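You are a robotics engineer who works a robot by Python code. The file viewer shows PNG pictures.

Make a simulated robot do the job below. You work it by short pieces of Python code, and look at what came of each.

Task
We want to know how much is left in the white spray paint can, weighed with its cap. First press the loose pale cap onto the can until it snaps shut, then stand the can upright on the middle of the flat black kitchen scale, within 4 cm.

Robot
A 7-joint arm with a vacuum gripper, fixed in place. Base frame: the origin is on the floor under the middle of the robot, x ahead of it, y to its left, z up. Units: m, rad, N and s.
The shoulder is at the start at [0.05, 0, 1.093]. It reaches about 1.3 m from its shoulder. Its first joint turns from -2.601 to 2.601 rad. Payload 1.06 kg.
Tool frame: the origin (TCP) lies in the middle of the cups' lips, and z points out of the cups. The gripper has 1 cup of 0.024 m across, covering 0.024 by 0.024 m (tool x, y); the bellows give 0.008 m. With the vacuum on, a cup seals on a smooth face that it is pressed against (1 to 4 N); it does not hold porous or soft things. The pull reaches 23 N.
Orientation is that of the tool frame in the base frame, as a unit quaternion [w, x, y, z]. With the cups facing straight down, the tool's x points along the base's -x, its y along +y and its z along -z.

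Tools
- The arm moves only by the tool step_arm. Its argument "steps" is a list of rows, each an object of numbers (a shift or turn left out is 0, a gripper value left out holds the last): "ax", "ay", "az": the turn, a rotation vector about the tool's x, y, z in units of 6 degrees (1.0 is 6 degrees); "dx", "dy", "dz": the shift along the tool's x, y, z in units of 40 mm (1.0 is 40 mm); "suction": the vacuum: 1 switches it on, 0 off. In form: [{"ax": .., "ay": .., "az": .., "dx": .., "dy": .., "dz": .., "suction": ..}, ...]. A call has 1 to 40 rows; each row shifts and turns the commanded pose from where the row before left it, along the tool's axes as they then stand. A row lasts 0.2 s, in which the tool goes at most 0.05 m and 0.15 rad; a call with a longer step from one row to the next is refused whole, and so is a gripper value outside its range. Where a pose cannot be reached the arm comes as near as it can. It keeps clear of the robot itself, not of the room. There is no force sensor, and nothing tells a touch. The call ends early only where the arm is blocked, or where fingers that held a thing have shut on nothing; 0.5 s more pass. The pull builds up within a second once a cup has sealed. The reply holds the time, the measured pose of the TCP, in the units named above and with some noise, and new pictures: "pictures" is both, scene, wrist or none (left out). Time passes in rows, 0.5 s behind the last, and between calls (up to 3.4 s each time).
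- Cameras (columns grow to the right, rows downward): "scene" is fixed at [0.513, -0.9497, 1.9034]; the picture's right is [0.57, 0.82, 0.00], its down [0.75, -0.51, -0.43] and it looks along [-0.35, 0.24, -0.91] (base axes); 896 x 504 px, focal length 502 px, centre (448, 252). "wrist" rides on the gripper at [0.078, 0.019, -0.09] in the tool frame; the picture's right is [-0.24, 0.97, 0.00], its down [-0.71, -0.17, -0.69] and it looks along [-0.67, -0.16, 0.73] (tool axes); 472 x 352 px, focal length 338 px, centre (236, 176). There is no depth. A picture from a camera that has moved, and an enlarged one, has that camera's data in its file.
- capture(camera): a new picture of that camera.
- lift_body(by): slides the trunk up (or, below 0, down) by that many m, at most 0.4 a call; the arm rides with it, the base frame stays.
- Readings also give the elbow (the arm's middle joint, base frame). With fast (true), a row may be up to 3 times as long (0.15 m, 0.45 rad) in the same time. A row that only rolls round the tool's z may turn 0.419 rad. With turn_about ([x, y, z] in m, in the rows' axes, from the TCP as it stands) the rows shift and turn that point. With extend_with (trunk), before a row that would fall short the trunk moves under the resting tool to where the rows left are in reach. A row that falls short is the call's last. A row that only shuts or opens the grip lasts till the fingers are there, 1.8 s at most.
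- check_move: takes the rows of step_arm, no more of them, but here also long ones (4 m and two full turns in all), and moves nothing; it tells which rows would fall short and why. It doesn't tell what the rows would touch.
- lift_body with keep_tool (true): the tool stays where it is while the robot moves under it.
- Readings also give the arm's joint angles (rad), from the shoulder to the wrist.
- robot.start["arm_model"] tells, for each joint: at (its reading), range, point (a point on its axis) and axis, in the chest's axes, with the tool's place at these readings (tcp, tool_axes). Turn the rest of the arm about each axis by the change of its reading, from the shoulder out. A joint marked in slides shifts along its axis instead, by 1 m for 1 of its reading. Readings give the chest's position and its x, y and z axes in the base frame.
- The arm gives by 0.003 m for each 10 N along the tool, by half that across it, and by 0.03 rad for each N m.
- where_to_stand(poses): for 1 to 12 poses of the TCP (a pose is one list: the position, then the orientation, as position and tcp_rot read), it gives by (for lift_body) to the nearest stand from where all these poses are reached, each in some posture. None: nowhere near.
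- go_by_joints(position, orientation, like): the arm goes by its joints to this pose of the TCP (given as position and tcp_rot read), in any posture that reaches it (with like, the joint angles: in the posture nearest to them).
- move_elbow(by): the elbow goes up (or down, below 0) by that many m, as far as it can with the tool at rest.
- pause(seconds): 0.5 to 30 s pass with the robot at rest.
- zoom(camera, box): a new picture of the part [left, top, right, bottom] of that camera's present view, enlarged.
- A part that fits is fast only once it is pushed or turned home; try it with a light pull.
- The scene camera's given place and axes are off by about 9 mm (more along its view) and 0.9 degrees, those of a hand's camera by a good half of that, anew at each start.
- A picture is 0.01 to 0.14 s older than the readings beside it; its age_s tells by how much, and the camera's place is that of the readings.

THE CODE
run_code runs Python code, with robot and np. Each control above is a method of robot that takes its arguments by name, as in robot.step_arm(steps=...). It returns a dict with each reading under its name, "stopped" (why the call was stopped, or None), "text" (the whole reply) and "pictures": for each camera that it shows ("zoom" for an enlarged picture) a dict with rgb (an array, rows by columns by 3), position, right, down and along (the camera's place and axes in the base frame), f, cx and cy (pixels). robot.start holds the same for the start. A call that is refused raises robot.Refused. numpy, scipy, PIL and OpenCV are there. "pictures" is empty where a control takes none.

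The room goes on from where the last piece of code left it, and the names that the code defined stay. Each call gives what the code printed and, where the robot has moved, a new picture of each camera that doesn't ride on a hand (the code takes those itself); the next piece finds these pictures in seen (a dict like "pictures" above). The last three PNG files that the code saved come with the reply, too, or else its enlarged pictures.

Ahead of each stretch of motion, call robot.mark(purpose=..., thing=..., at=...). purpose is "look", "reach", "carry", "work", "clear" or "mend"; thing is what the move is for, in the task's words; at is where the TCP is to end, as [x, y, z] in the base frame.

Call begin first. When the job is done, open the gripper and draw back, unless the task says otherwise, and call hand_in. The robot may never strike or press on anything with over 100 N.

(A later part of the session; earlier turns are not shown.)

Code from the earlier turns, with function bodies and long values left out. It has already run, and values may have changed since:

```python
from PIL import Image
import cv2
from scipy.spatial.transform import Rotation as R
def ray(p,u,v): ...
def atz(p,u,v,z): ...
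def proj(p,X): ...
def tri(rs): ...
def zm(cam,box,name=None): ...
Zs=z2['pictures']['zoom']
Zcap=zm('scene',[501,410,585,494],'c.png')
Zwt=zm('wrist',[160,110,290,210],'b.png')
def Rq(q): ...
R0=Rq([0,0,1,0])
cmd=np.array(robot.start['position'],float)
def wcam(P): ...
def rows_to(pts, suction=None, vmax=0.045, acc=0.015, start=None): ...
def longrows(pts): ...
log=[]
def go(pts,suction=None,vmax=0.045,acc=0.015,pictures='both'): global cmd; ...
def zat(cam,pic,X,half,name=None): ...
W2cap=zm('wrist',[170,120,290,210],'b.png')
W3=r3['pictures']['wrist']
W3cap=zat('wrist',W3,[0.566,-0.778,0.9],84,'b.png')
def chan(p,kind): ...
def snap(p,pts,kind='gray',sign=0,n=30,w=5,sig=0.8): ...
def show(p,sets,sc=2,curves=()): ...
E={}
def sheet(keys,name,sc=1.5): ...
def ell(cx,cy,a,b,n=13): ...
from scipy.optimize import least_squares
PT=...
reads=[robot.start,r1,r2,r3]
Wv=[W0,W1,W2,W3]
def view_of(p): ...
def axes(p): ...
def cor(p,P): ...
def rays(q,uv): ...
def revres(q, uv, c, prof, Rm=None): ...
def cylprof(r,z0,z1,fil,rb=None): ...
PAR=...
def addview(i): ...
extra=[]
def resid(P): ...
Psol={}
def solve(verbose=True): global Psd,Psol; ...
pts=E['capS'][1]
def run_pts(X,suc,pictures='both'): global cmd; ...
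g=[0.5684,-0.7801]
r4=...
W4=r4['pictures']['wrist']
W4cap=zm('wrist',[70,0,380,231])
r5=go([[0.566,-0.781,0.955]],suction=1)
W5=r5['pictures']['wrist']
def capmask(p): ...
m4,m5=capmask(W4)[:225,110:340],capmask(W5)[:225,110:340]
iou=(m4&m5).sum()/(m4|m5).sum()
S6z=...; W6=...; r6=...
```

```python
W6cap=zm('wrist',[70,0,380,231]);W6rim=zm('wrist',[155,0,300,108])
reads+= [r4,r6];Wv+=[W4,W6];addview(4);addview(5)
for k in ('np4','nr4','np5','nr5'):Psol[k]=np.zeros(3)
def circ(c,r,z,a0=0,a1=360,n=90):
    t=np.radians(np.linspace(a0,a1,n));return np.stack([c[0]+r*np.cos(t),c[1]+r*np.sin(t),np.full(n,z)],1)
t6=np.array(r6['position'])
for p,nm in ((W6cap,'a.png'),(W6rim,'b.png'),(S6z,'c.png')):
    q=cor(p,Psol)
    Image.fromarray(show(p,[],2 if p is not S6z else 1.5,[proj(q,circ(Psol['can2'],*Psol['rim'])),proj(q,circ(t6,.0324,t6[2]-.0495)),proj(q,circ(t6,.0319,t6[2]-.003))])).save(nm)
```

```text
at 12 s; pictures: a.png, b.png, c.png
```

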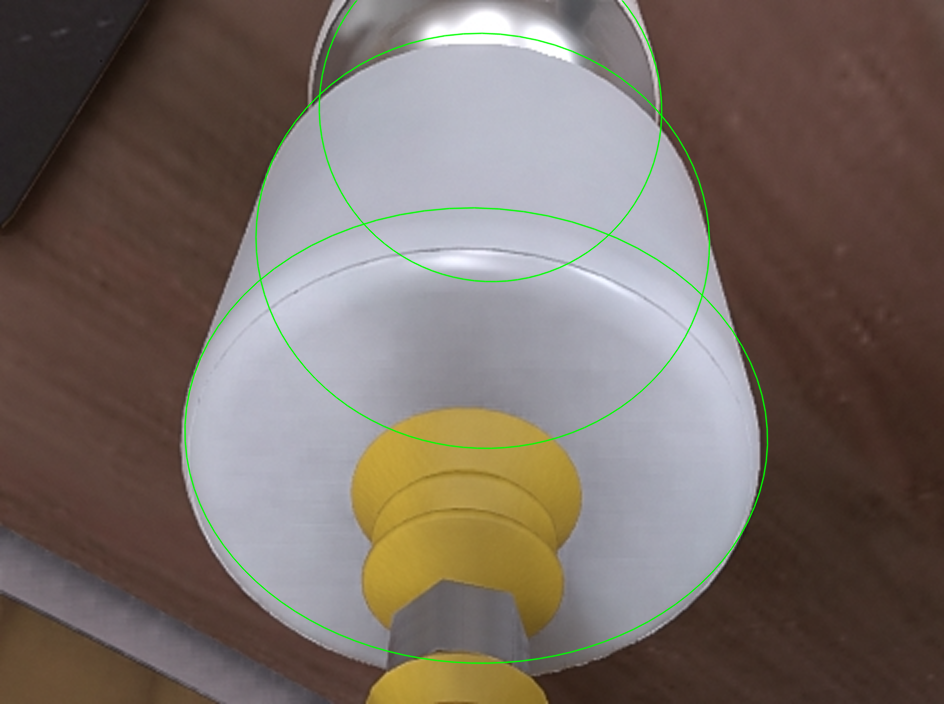

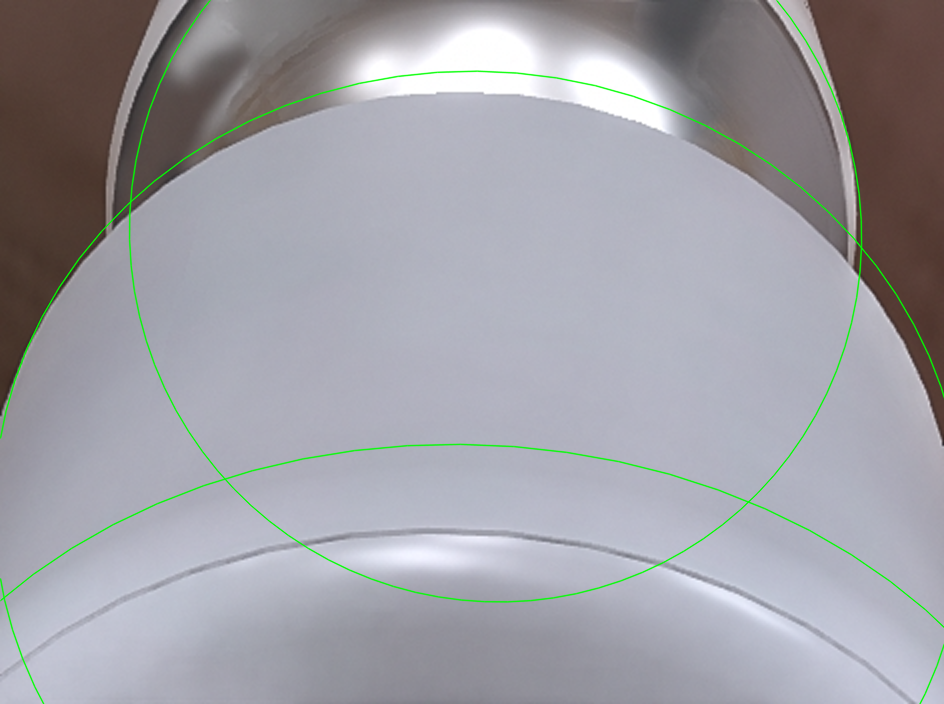

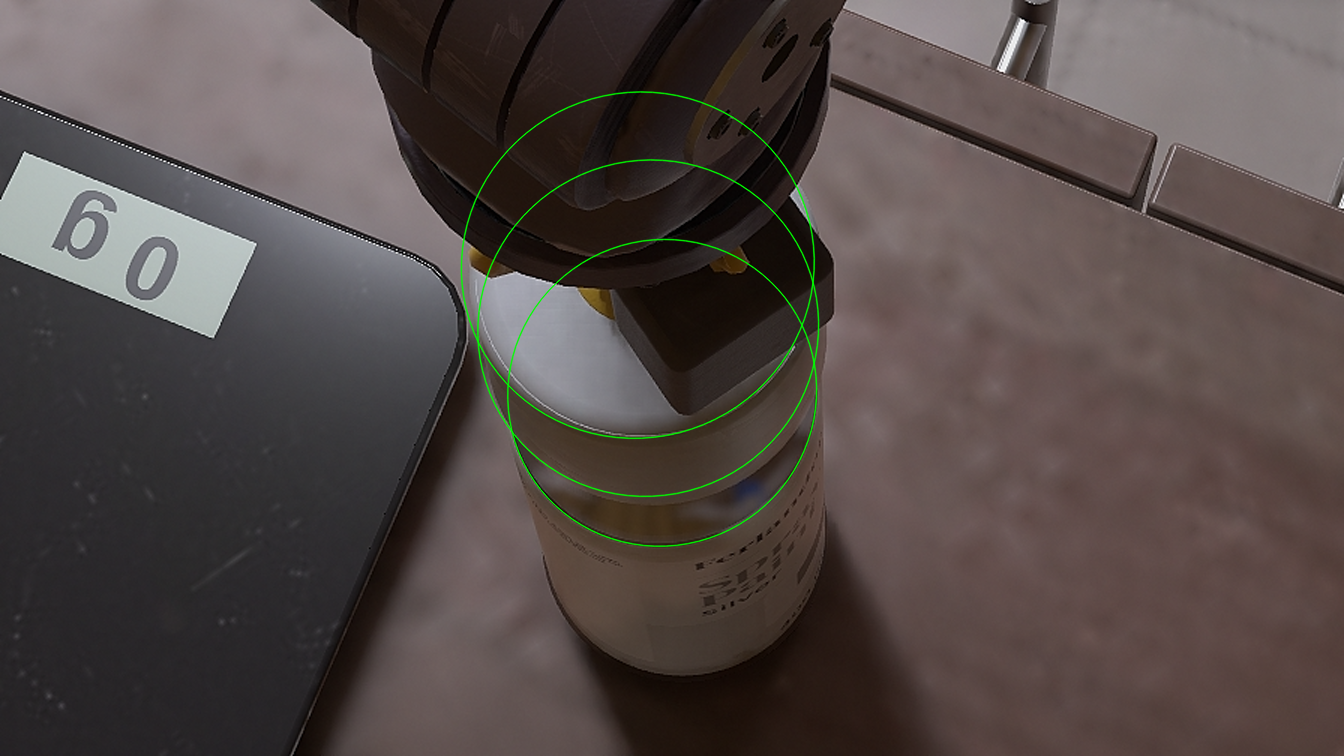

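```python
outl=np.array([(370,662),(290,630),(215,555),(182,450),(198,350),(232,260),(266,172),(320,100),(400,55),(480,44),(570,63),(650,118),(700,195),(725,280),(748,370),(760,460),(735,560),(660,640),(550,673)])/2
E['capW6']=(W6cap,snap(W6cap,outl,'blue',0,n=80,w=3))
E['capW4']=(W4cap,snap(W4cap,outl,'blue',-1,n=80,w=4))
E['rimW6']=(W6rim,np.vstack([snap(W6rim,np.array([(113,222),(116,160),(140,80),(185,8)])/2,'gray',1,n=15,w=2.5),snap(W6rim,np.array([(772,8),(815,75),(842,165),(848,255)])/2,'gray',1,n=15,w=2.5)]))
E['capS6']=(S6z,snap(S6z,np.array([(808,420),(775,462),(720,494),(660,504),(590,492),(535,460)])/1.5,'gray',0,n=30,w=3))
PAR['hc']=(t6,1);PAR['hr']=([0,0],.004)
def ex6(P,o):
    e=lambda k:(cor(E[k][0],P),E[k][1])
    pr=cylprof(P['capr'][0],P['tz'][0],P['capz'][0],P['capf'][0],P['capr'][0]+P['captap'][0])
    o['capW4']=revres(*e('capW4'),np.r_[P['cap'],0],pr)/1.5
    pr=pr-[0,P['capz'][0]];Rm=R.from_rotvec(np.r_[P['hr'],0]).as_matrix()
    o['capW6']=revres(*e('capW6'),P['hc'],pr,Rm)/1.5
    o['capS6']=revres(*e('capS6'),P['hc'],pr,Rm)/1.5
    o['rimW6']=revres(*e('rimW6'),np.r_[P['can2'],0],[P['rim']])/1.5
    o['touch']=(P['capz']-(r4['position'][2]+P['np4'][2]+.0003))/.0005
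extra[:]=[ex6]
sheet(['capW6','capW4','rimW6','capS6'],'a.png')
solve(False);solve()
print('offset can - cap',Psol['can2']-Psol['hc'][:2])
```

```text
sp [-0.0095 -0.0026 -0.0036] +- [0.001  0.0009 0.0008]
sr [-0.0106  0.0029  0.0035] +- [0.001  0.0011 0.0007]
wp [0.0034 0.0011 0.0087] +- [0.0001 0.0003 0.0003]
wr [ 0.0009  0.0008 -0.0009] +- [0.0012 0.0011 0.0013]
cupr [0.0126] +- [0.]
cupz [-0.0002] +- [0.0004]
can [ 0.3764 -0.8085] +- [0.0003 0.0002]
can2 [ 0.3128 -0.8674] +- [0.0003 0.0003]
rim [0.0311 1.0055] +- [0.0001 0.0005]
ring [0.0131 1.0274] +- [0.     0.0005]
noz [0.008  1.0384] +- [0.     0.0005]
nozf [0.0017] +- [0.0004]
base [0.0323 0.8657] +- [0.0002 0.0008]
cap [ 0.5692 -0.7803] +- [0.0004 0.0003]
capr [0.032] +- [0.0001]
captap [0.0006] +- [0.0001]
capz [0.9115] +- [0.0006]
capf [0.0041] +- [0.0006]
tz [0.8607] +- [0.0006]
np0 [-0.0001 -0.0003  0.0002] +- [0.0005 0.0004 0.0004]
nr0 [-0.0006 -0.0003 -0.0008] +- [0.0013 0.0013 0.0011]
np1 [-0.0001  0.0008  0.0005] +- [0.0003 0.0003 0.0003]
nr1 [-0.0015 -0.0035  0.0002] +- [0.001  0.0011 0.001 ]
np2 [-0.0002 -0.0011 -0.0002] +- [0.0003 0.0002 0.0003]
nr2 [0.0033 0.0034 0.0005] +- [0.0011 0.0011 0.001 ]
np3 [ 0.0002 -0.0003 -0.0002] +- [0.0003 0.0003 0.0004]
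nr3 [-0.0002 -0.     -0.    ] +- [0.0014 0.0014 0.0015]
XA [ 0.1537 -0.9465  0.8795] +- [0.0005 0.0005 0.0011]
XB [ 0.2033 -0.9134  0.8796] +- [0.0004 0.0005 0.0008]
XC [ 0.2165 -0.933   0.8801] +- [0.0004 0.0005 0.0008]
XD [ 0.1672 -0.9663  0.8799] +- [0.0005 0.0005 0.0011]
Xlogo [ 0.2837 -1.086   0.88  ] +- [0.0007 0.0007 0.0013]
Xcc [ 0.6884 -0.4952  0.8607] +- [0.0007 0.0006 0.0008]
Xt_joint [ 0.674  -0.5045  0.8606] +- [0.0006 0.0006 0.0007]
Xt_speck [ 0.6214 -0.5606  0.8608] +- [0.0005 0.0005 0.0007]
Xd1 [ 0.3016 -0.719   0.8569] +- [0.0004 0.0004 0.0009]
Xd2 [ 0.2978 -0.7209  0.8591] +- [0.0004 0.0004 0.0009]
Xh [ 0.3174 -0.6625  0.8147] +- [0.0006 0.0005 0.0015]
np4 [-0.0004  0.     -0.0001] +- [0.0003 0.0003 0.0004]
nr4 [-0.0002  0.0002  0.    ] +- [0.0014 0.0015 0.0015]
np5 [ 0.0007  0.0009 -0.0002] +- [0.0003 0.0003 0.0004]
nr5 [-0.0009  0.0002  0.    ] +- [0.0013 0.0014 0.0015]
hc [ 0.3144 -0.8676  1.1091] +- [0.0003 0.0003 0.0006]
hr [ 0.002  -0.0006] +- [0.0029 0.0035]
{'cupW': 0.37, 'cupS0': 0.13, 'cupS1': 0.78, 'cupS2': 0.78, 'capS': 0.63, 'capW3': 0.16, 'capW2': 0.12, 'rimW2': 0.52, 'rimW1': 0.38, 'rimS': 0.74, 'rimS2': 0.47, 'ringS': 0.58, 'ringS2': 0.54, 'ringW2': 1.19, 'baseW1': 0.08, 'baseS': 0.09, 'baseS2': 0.13, 'nozW2': 0.47, 'nozW1': 0.47, 'pA': 0.07, 'pB': 0.67, 'pC': 0.77, 'pD': 0.16, 'plogo': 0.19, 'pcc': 1.7, 'pt_joint': 1.49, 'zt_joint': 0.31, 'pt_speck': 0.45, 'zt_speck': 0.11, 'pd1': 0.15, 'pd2': 0.88, 'ph': 0.24, 'capW4': 0.31, 'capW6': 0.63, 'capS6': 1.39, 'rimW6': 0.15, 'touch': 0.79}
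offset can - cap [-0.00156907  0.00014865]
at 12 s; pictures: a.png
```

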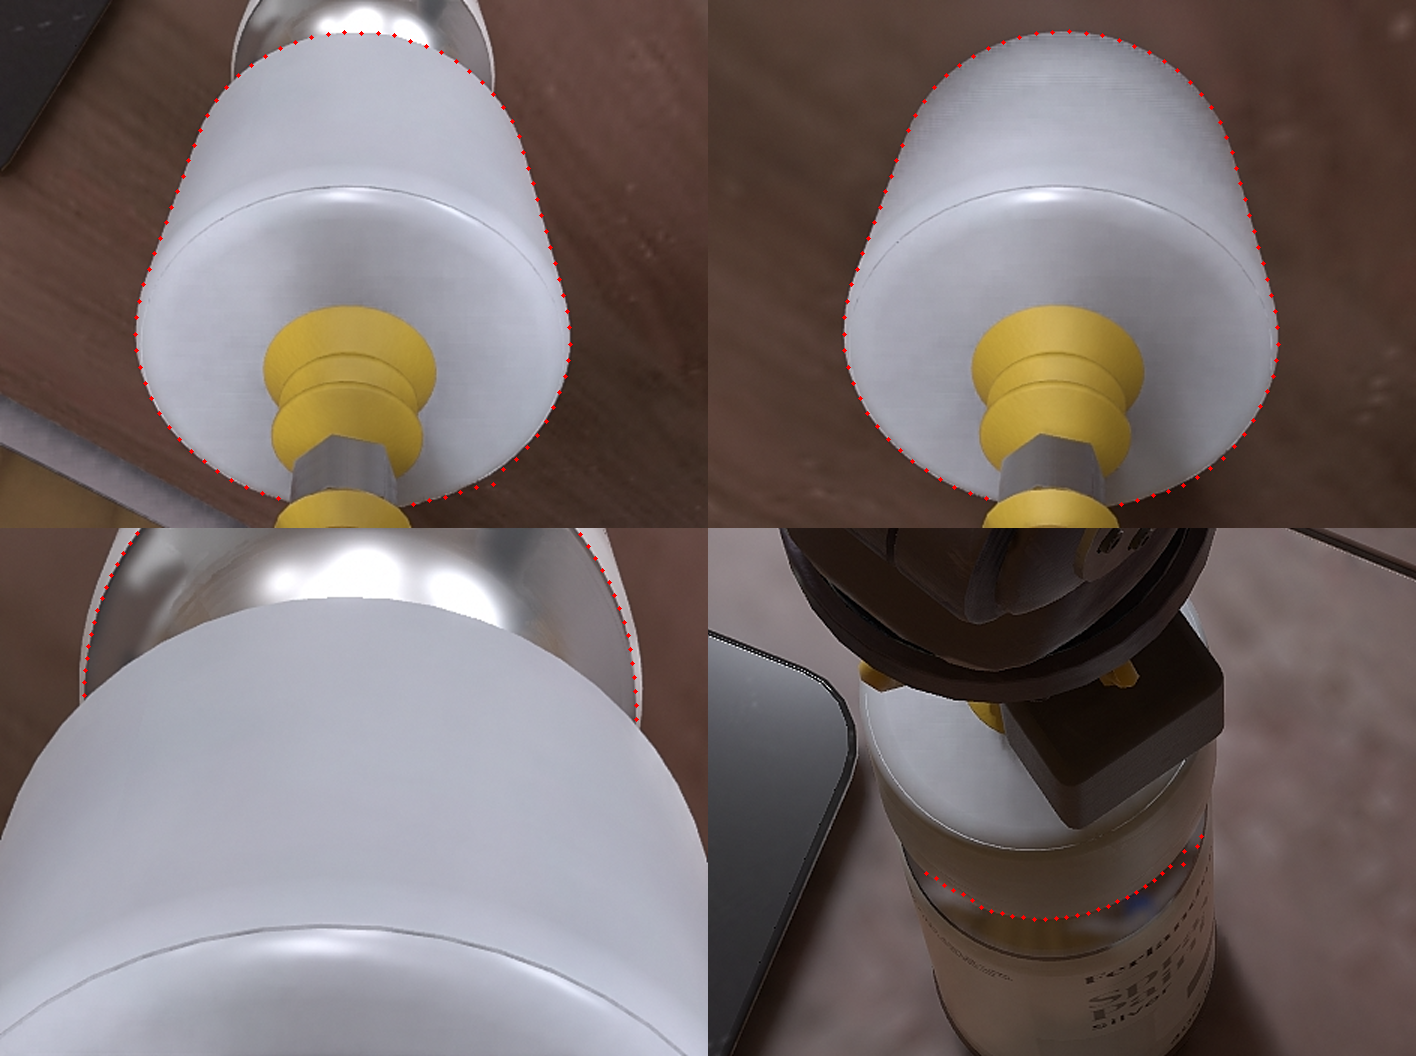

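```python
g=[0.3111,-0.8671]
robot.mark(purpose='carry',thing='loose pale cap',at=g+[1.062])
r7=run_pts([[0.3118,-0.8671,1.100],g+[1.087],g+[1.074],g+[1.066],g+[1.062]],[1]*5)
W7=r7['pictures']['wrist']
W7cap=zm('wrist',[70,0,380,231],'a.png');W7rim=zm('wrist',[150,0,305,116],'b.png');S7z=zm('scene',[386,310,470,394],'c.png')
Image.fromarray(show(W7rim,[],2)).save('b.png')
```

```text
time_s: 13.0
position: [0.3117, -0.8673, 1.064]
tcp_rot: [-0.001, 0.0, 1.0, 0.001]
joint angles: [1.278, 1.749, 0.225, 0.215, 0.0, -1.751, -1.278]
elbow: [0.283, -0.7739, 1.2376]
joints allow a turn about the tool's z of: [4.189, -1.745]
trunk travel left (down, up): [-0.588, 0.122]
chest position: [-0.0, 0.0002, 1.0938]
chest axes: [[1.0, 0.0, 0.0], [0.0, 1.0, 0.0], [0.0, 0.0, 1.0]]
stopped None cmd [ 0.3111 -0.8671  1.062 ] err [ 0.0006 -0.0002  0.002 ]
at 13 s; pictures: scene, a.png, c.png, b.png
```

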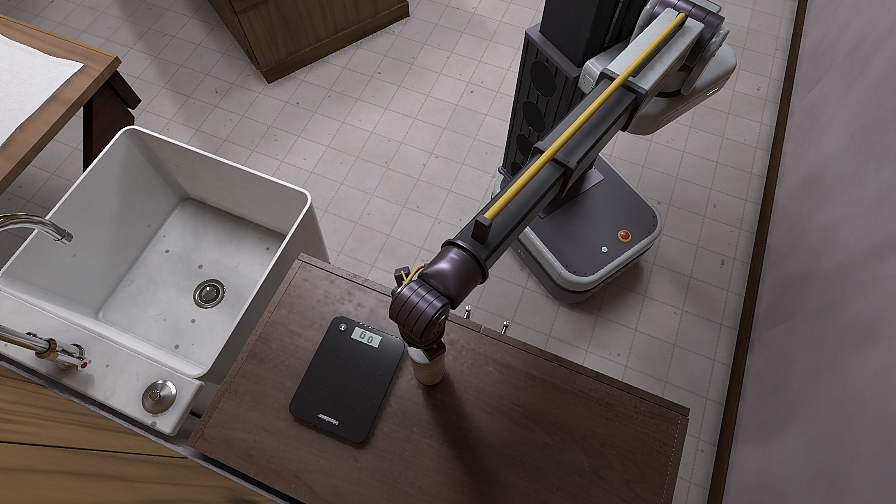

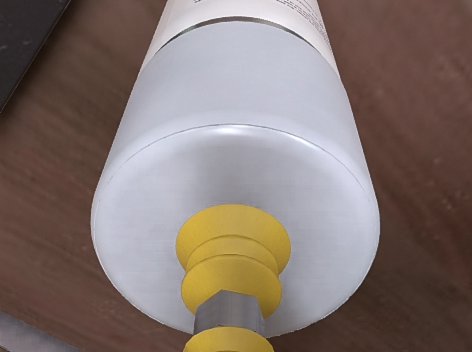

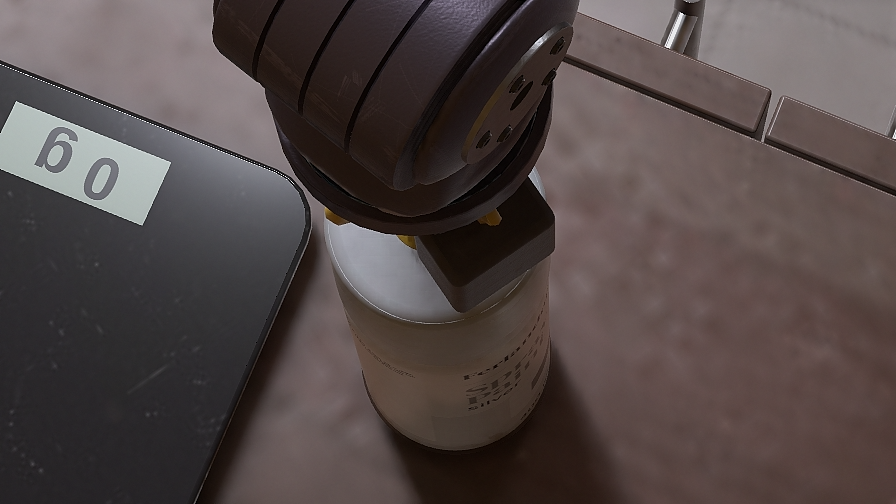

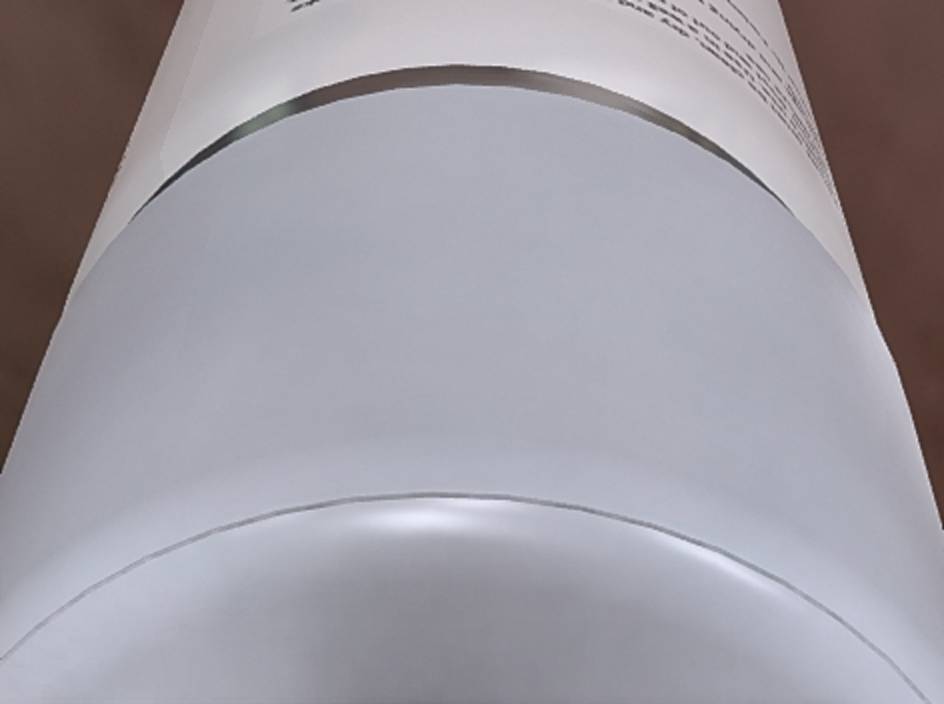

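```python
robot.mark(purpose='work',thing='pale cap onto the white spray paint can',at=g+[1.056])
r8=run_pts([g+[1.057],g+[1.052],g+[1.048],g+[1.045]],[1]*4)
W8cap=zm('wrist',[70,0,380,231],'a.png');W8rim=zm('wrist',[150,0,305,116]);S8z=zm('scene',[386,310,470,394],'c.png')
Image.fromarray(show(W8rim,[],2)).save('b.png')
```

```text
time_s: 14.1
position: [0.3103, -0.8666, 1.0543]
tcp_rot: [0.0, 0.0, 1.0, -0.001]
joint angles: [1.278, 1.737, 0.225, 0.215, 0.0, -1.737, -1.278]
elbow: [0.2822, -0.7723, 1.2259]
joints allow a turn about the tool's z of: [4.189, -1.571]
trunk travel left (down, up): [-0.588, 0.122]
chest position: [-0.0001, 0.0013, 1.0928]
chest axes: [[1.0, -0.0001, 0.0005], [0.0001, 1.0, -0.0013], [-0.0005, 0.0013, 1.0]]
stopped None cmd [ 0.3111 -0.8671  1.045 ] err [-0.0008  0.0005  0.0093]
at 14 s; pictures: scene, a.png, c.png, b.png
```

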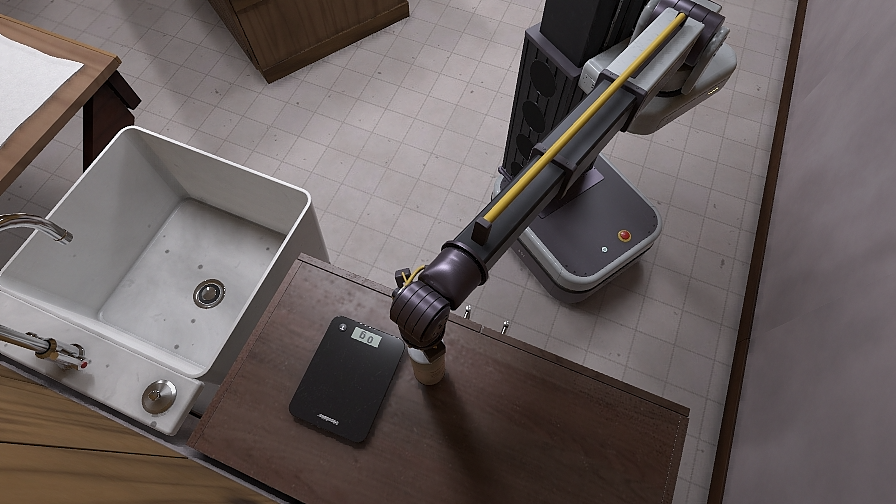

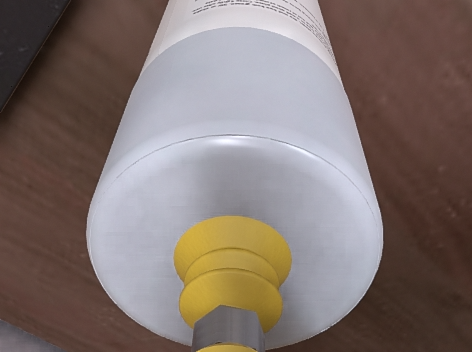

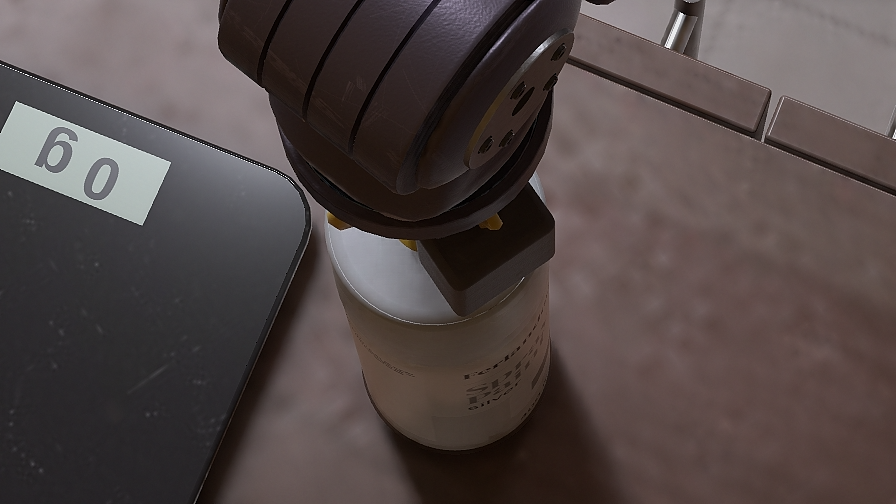

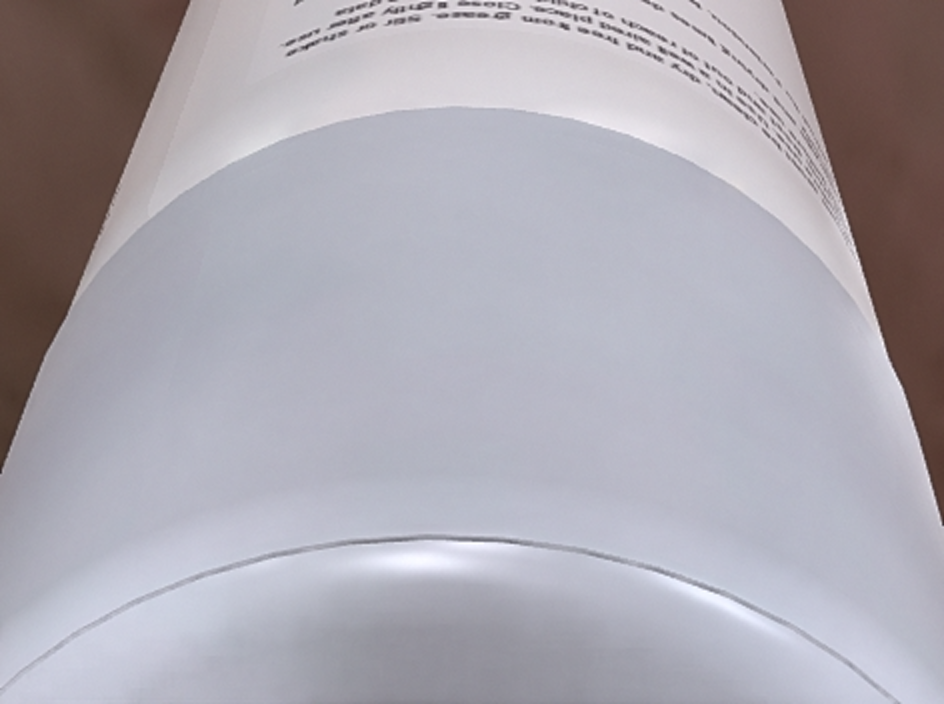

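```python
W8=r8['pictures']['wrist']
reads+=[r7,r8];Wv+=[W7,W8]
for k in ('np6','nr6','np7','nr7'):Psol[k]=np.zeros(3)
capprof=cylprof(Psol['capr'][0],Psol['tz'][0],Psol['capz'][0],Psol['capf'][0],Psol['capr'][0]+Psol['captap'][0])-[0,Psol['capz'][0]]
def fitcap(Wc,Wr,side,edge):
    a=np.vstack([snap(Wc,s,'blue',-1,n=30,w=5) for s in side]);b=snap(Wr,np.array(edge)/2,'yellow',1,n=30,w=3)
    s=least_squares(lambda c:np.r_[revres(cor(Wc,Psol),a,c,capprof),revres(cor(Wr,Psol),b,c,capprof)],[.313,-.867,1.06],x_scale=.001,loss='soft_l1')
    return s.x,np.sqrt(np.mean(s.fun**2))
c7=fitcap(W7cap,W7rim,[[(180,329),(145,315),(107,277),(91,225),(99,175),(116,130)],[(362,140),(374,185),(380,230),(367,280),(330,318),(280,335)]],[(90,268),(160,192),(300,113),(470,84),(640,118),(780,200),(850,285)])
c8=fitcap(W8cap,W8rim,[[(180,344),(140,326),(103,287),(87,235),(96,185),(114,135)],[(364,147),(377,195),(383,242),(370,292),(330,331),(285,348)]],[(90,285),(160,207),(300,131),(460,106),(640,136),(780,218),(860,310)])
rim7=snap(W7rim,np.array([(165,183),(230,128),(340,82),(470,64),(600,83),(700,127),(770,186)])/2,'gray',1,n=30,w=2.5)
s=least_squares(lambda c:revres(cor(W7rim,Psol),rim7,np.r_[c,0],[Psol['rim']]),Psol['can2'],x_scale=.001)
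print(c7,c8,'can in view7',s.x,'cap h',capprof[0],'rim',Psol['rim'])
for S in (S6z,S7z,S8z):
    d={id(S6z):[(322,215),(345,258),(385,284),(425,290),(465,285)],id(S7z):[(333,255),(355,292),(395,317),(435,323),(475,316),(510,294)],id(S8z):[(334,258),(357,295),(396,319),(436,325),(476,318),(511,296)]}[id(S)]
    pts=snap(S,d,'gray',0,n=30,w=4)
    s=least_squares(lambda c:revres(cor(S,Psol),pts,np.r_[c[:2],0],[(0.0306,1.06)]),Psol['can2'],x_scale=.001,loss='soft_l1');print(s.x,np.median(np.abs(s.fun)))
```

```text
(array([ 0.31436493, -0.86702784,  1.06234369]), np.float64(0.3000891169036739)) (array([ 0.31131615, -0.86654336,  1.0595626 ]), np.float64(0.3801281928558459)) can in view7 [ 0.31355468 -0.86698935] cap h [ 0.03257487 -0.05073554] rim [0.03105866 1.00552416]
[ 0.30371421 -0.86434148] 0.44336355855020604
[ 0.31302196 -0.86740745] 0.12185874550743028
[ 0.31344315 -0.86749895] 0.13591187470654742
at 14 s; pictures: none, as the robot has not moved
```

```python
robot.mark(purpose='work',thing='pale cap onto the white spray paint can',at=g+[1.049])
r9=run_pts([g+[1.042],g+[1.039],g+[1.036]],[1]*3)
W9=r9['pictures']['wrist'];reads.append(r9);Wv.append(W9)
for k in ('np8','nr8'):Psol[k]=np.zeros(3)
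W9cap=zm('wrist',[70,0,380,231],'a.png');W9rim=zm('wrist',[150,0,305,116]);S9z=zm('scene',[386,310,470,394],'c.png')
Image.fromarray(show(W9rim,[],2)).save('b.png')
```

```text
time_s: 15.1
position: [0.3116, -0.8671, 1.0503]
tcp_rot: [0.0, 0.0, 1.0, -0.002]
joint angles: [1.278, 1.731, 0.223, 0.215, 0.0, -1.73, -1.278]
elbow: [0.2834, -0.7758, 1.2262]
joints allow a turn about the tool's z of: [4.189, -1.745]
trunk travel left (down, up): [-0.588, 0.122]
chest position: [-0.0002, 0.0018, 1.0928]
chest axes: [[1.0, 0.0, 0.0007], [0.0, 1.0, -0.0018], [-0.0007, 0.0018, 1.0]]
stopped None cmd [ 0.3111 -0.8671  1.036 ] err [0.0005 0.     0.0143]
at 15 s; pictures: scene, a.png, c.png, b.png
```

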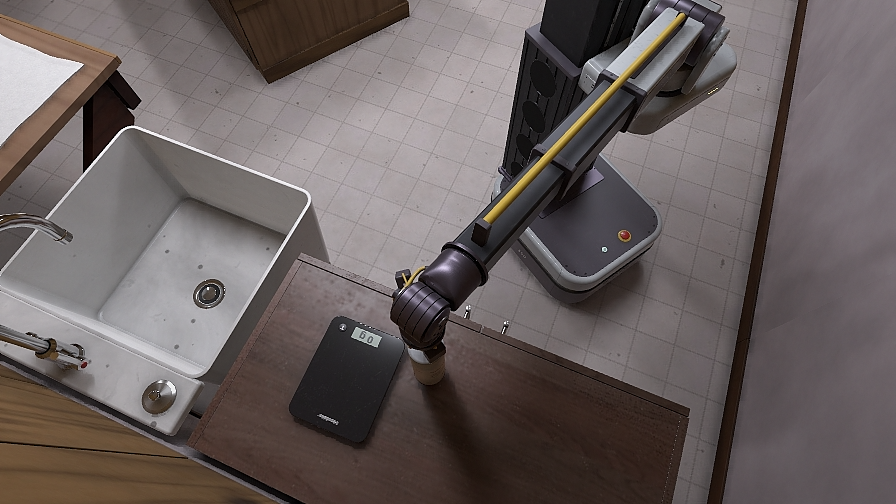

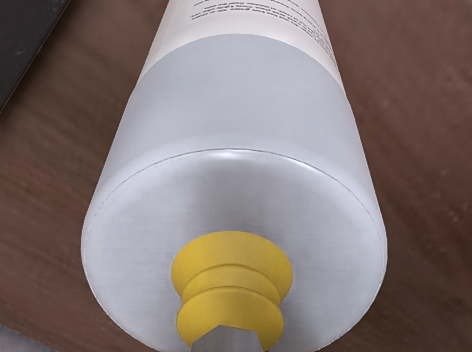

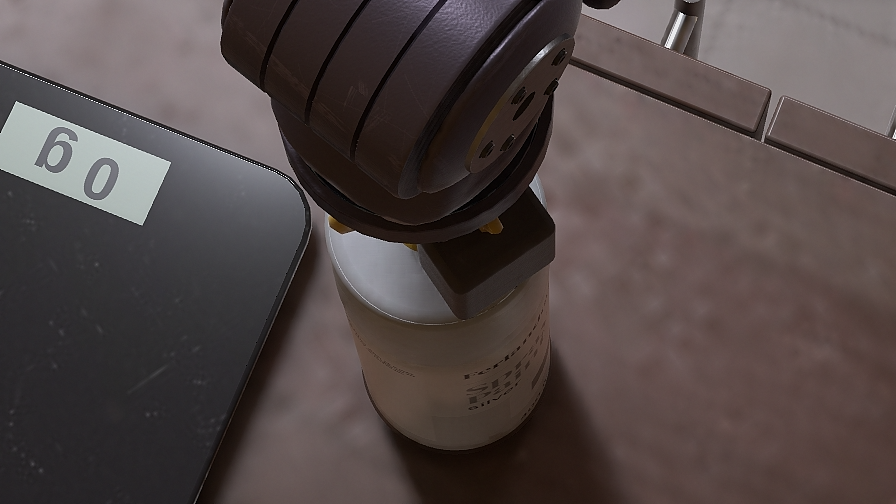

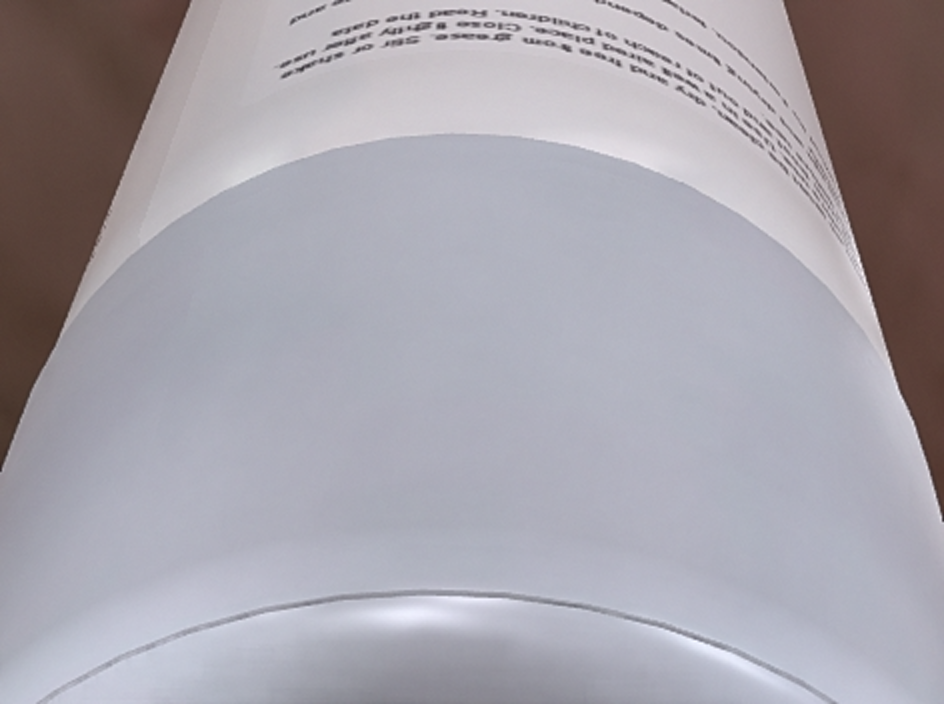

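```python
d=[(334,258),(357,295),(396,319),(436,325),(476,318),(511,296)]
for S in (S7z,S8z,S9z):
    pts=snap(S,d,'gray',-1,n=30,w=4)
    s=least_squares(lambda c:revres(cor(S,Psol),pts,np.r_[c[:2],0],[(0.0306,1.06)]),Psol['can2'],x_scale=.001,loss='cauchy',f_scale=.5);print(s.x,np.median(np.abs(s.fun)))
c9=fitcap(W9cap,W9rim,[[(140,342),(100,303),(81,245),(91,195),(110,145)],[(368,160),(381,205),(387,255),(372,305),(330,346)]],[(75,320),(150,235),(300,156),(455,133),(640,165),(780,245),(870,340)])
print(c9)
def enh(S):
    a=S['rgb'][270:400,320:570].astype(float);a=np.clip((a-30)*2.8,0,255).astype(np.uint8);return cv2.resize(a,None,fx=3,fy=3,interpolation=cv2.INTER_CUBIC)
Image.fromarray(np.vstack([np.hstack([enh(S6z),enh(S7z)]),np.hstack([enh(S8z),enh(S9z)])])).save('a.png')
Image.fromarray(np.vstack([show(p,[],2)[:260] for p in (W7rim,W8rim,W9rim)])).save('b.png')
```

```text
[ 0.31282109 -0.86698089] 0.08651461163411715
[ 0.31311089 -0.8671156 ] 0.1455108855862608
[ 0.31307442 -0.86705936] 0.15087348938096382
(array([ 0.31192332, -0.86742331,  1.05839143]), np.float64(0.432376848532912))
at 15 s; pictures: a.png, b.png
```

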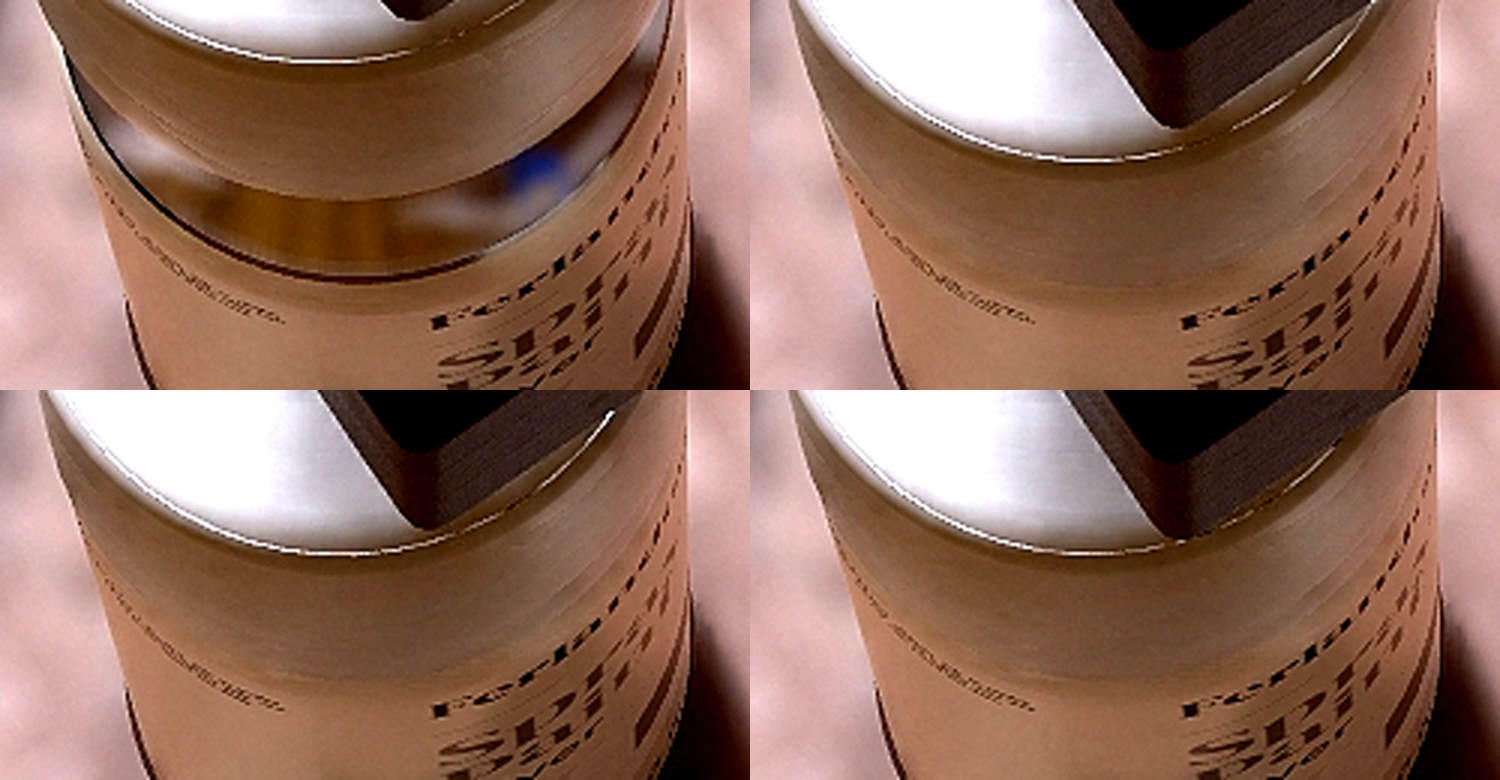

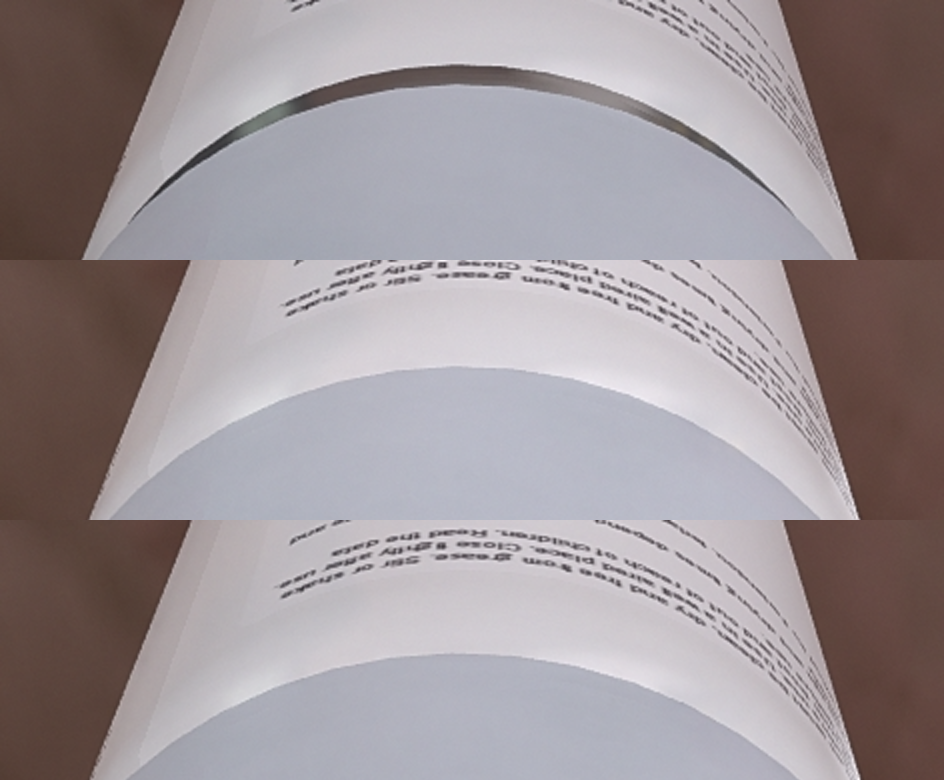

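```python
robot.mark(purpose='work',thing='pale cap on the can, light pull to check it',at=g+[1.075])
r10=run_pts([g+[1.044],g+[1.053],g+[1.060],g+[1.066],g+[1.071],g+[1.075]],[1]*6)
W10=r10['pictures']['wrist']
W10cap=zm('wrist',[70,0,380,231],'a.png');W10rim=zm('wrist',[150,0,305,116]);S10z=zm('scene',[386,310,470,394],'c.png')
Image.fromarray(show(W10rim,[],2)).save('b.png')
```

```text
time_s: 16.8
position: [0.3103, -0.8676, 1.075]
tcp_rot: [-0.001, 0.0, 1.0, 0.0]
joint angles: [1.278, 1.761, 0.225, 0.216, 0.0, -1.763, -1.278]
elbow: [0.283, -0.7705, 1.2475]
joints allow a turn about the tool's z of: [4.189, -1.571]
trunk travel left (down, up): [-0.588, 0.122]
chest position: [-0.0, -0.0003, 1.0924]
chest axes: [[1.0, 0.0, -0.0001], [0.0, 1.0, 0.0003], [0.0001, -0.0003, 1.0]]
stopped None cmd [ 0.3111 -0.8671  1.075 ] err [-0.0008 -0.0005  0.    ]
at 17 s; pictures: scene, a.png, c.png, b.png
```

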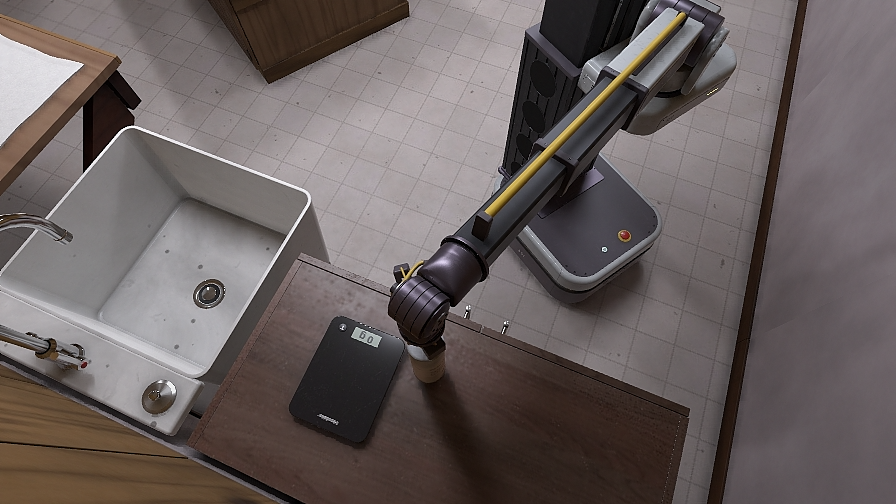

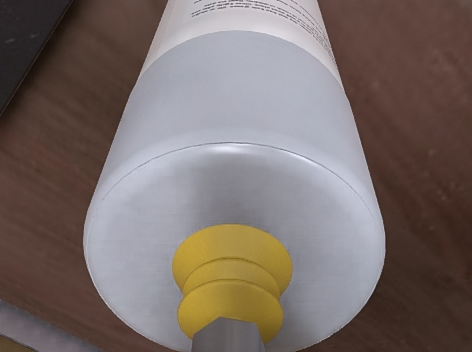

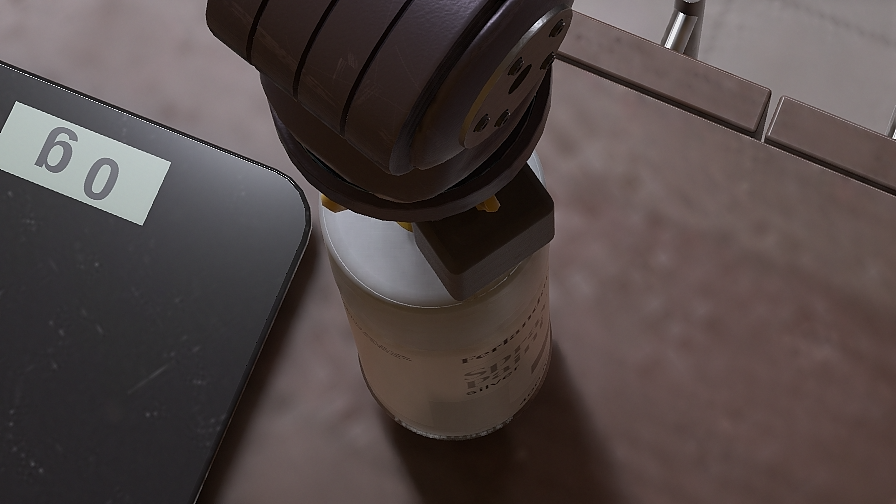

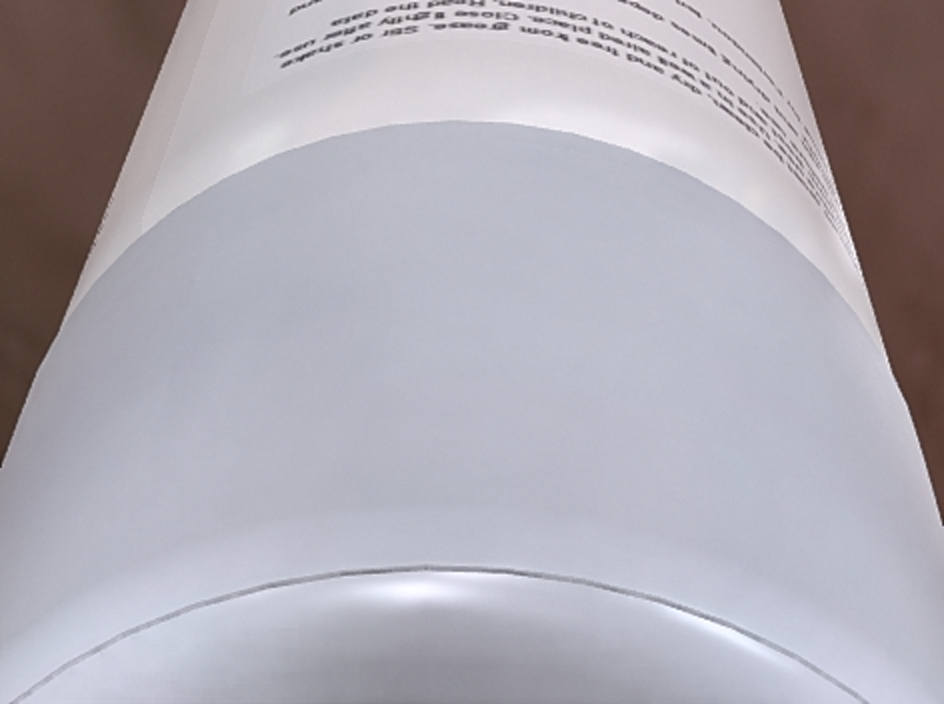

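```python
q=cor(Zs,Psol)
L=[[(352,74),(228,325)],[(400,53),(572,121)],[(587,165),(470,428)],[(425,446),(243,369)]]
def hl(a,b):return np.cross([*a,1],[*b,1])
C=[]
for i in range(4):
    x=np.cross(hl(*L[i]),hl(*L[(i+1)%4]));C.append(atz(q,x[0]/x[2],x[1]/x[2],0.8798))
C=np.array(C);mid=C.mean(0);print(C,mid,np.linalg.norm(C-np.roll(C,1,0),axis=1))
Zs2=zm('scene',[270,300,450,460]);q2=cor(Zs2,Psol)
Image.fromarray(show(Zs2,[[proj(q2,mid)]],1.5,[proj(q2,np.vstack([C,C[:1]])),proj(q2,circ(mid,.033,.88))])).save('a.png')
print(robot.check_move(steps=longrows([g+[1.11],[mid[0],mid[1],1.11],[mid[0],mid[1],1.068],[mid[0],mid[1],1.15],[mid[0]-.02,mid[1]+.15,1.22]]))['text'])
```

```text
[[ 0.10174733 -0.96804685  0.8798    ]
 [ 0.24487518 -0.87289201  0.8798    ]
 [ 0.36390588 -1.05502124  0.8798    ]
 [ 0.22564297 -1.14897094  0.8798    ]] [ 0.23404284 -1.01123276  0.8798    ] [0.21927986 0.17187212 0.21757611 0.16716213]
every row is in reach
at 17 s; pictures: scene, a.png
```

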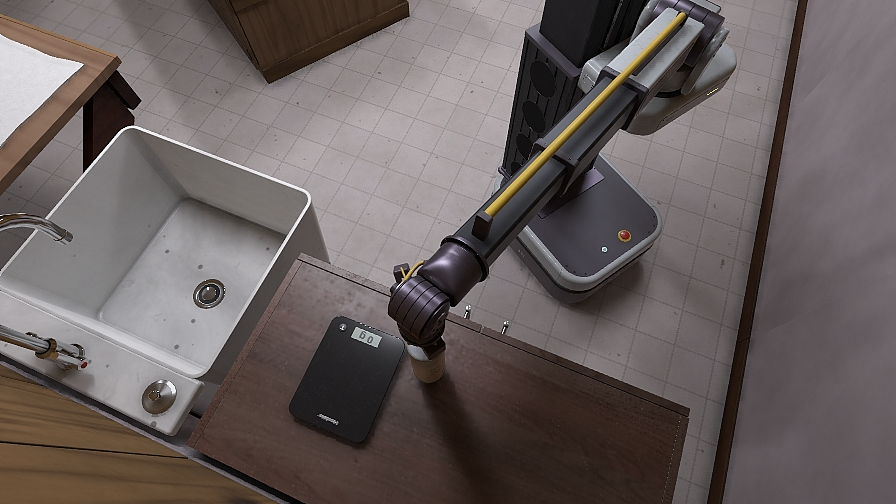

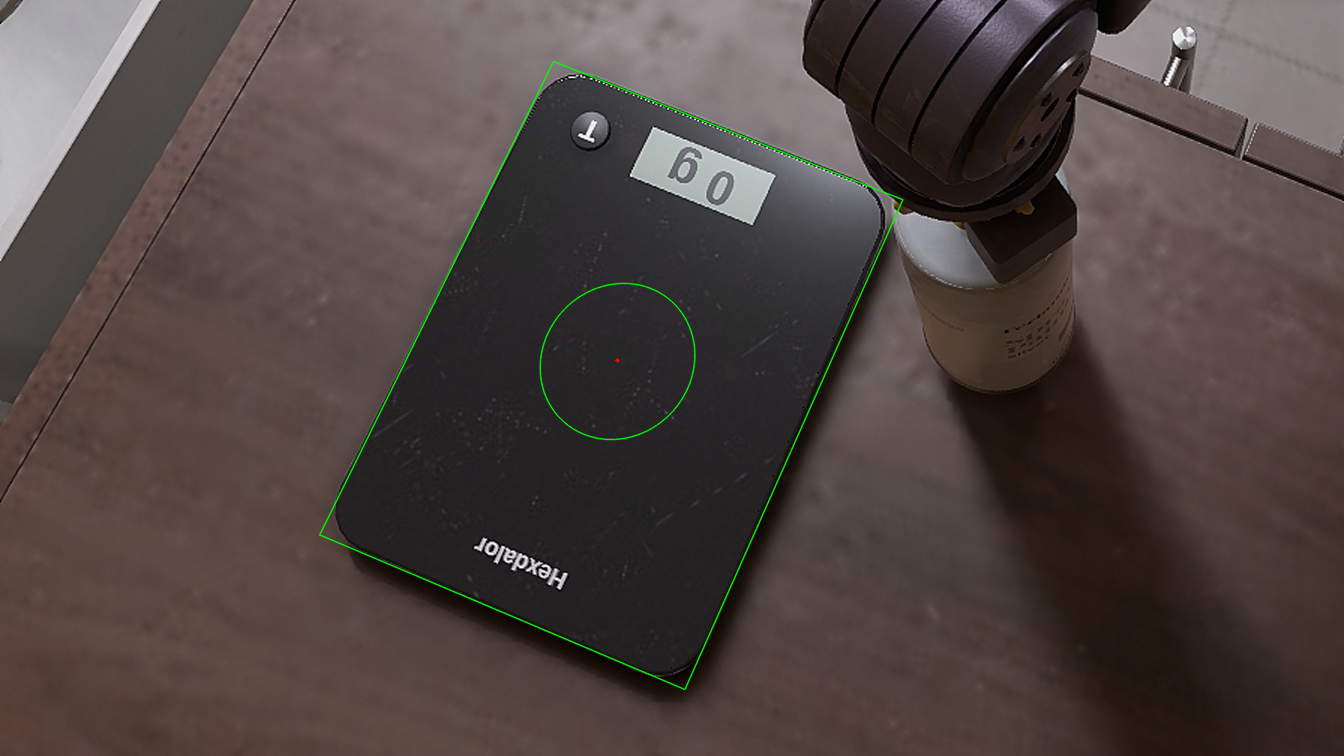

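```python
h=[0.2338,-1.0125]
robot.mark(purpose='carry',thing='white spray paint can with its cap',at=h+[1.070])
B=np.array([g+[1.075],g+[1.122],h+[1.122],h+[1.080]])
t=np.linspace(0,1,400)[:,None];Q=(1-t)**3*B[0]+3*t*(1-t)**2*B[1]+3*t*t*(1-t)*B[2]+t**3*B[3]
s=np.r_[0,np.cumsum(np.linalg.norm(np.diff(Q,axis=0),axis=1))]
v=np.array([5,9,13,17,20,22,22,22,20,17,13,9,6.]);ss=np.cumsum(v)/v.sum()*s[-1]
X=np.stack([np.interp(ss,s,Q[:,k]) for k in range(3)],1);X=np.vstack([X,h+[1.076],h+[1.0725],h+[1.070]]);print(X.round(3))
r11=run_pts(X,[1]*len(X))
Image.fromarray(r11['pictures']['wrist']['rgb']).resize((944,704),Image.LANCZOS).save('a.png')
S11z=zm('scene',[270,300,450,460],'b.png')
```

```text
[[ 0.311 -0.868  1.08 ]
 [ 0.309 -0.871  1.088]
 [ 0.304 -0.88   1.096]
 [ 0.297 -0.893  1.103]
 [ 0.288 -0.91   1.108]
 [ 0.278 -0.929  1.11 ]
 [ 0.268 -0.948  1.111]
 [ 0.258 -0.967  1.109]
 [ 0.249 -0.984  1.106]
 [ 0.242 -0.998  1.1  ]
 [ 0.237 -1.007  1.093]
 [ 0.234 -1.012  1.086]
 [ 0.234 -1.012  1.08 ]
 [ 0.234 -1.012  1.076]
 [ 0.234 -1.012  1.072]
 [ 0.234 -1.012  1.07 ]]
time_s: 20.2
position: [0.235, -1.0124, 1.0723]
tcp_rot: [0.0, 0.0, 1.0, -0.001]
joint angles: [1.391, 1.737, 0.286, 0.278, 0.0, -1.738, -1.389]
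elbow: [0.2152, -0.9133, 1.2491]
joints allow a turn about the tool's z of: [4.363, -1.571]
trunk travel left (down, up): [-0.588, 0.122]
chest position: [-0.0017, 0.0008, 1.0934]
chest axes: [[1.0, -0.0001, 0.0002], [0.0001, 1.0, -0.0004], [-0.0002, 0.0004, 1.0]]
stopped None cmd [ 0.2338 -1.0125  1.07  ] err [1.2e-03 1.0e-04 2.3e-03]
at 20 s; pictures: scene, a.png, b.png
```

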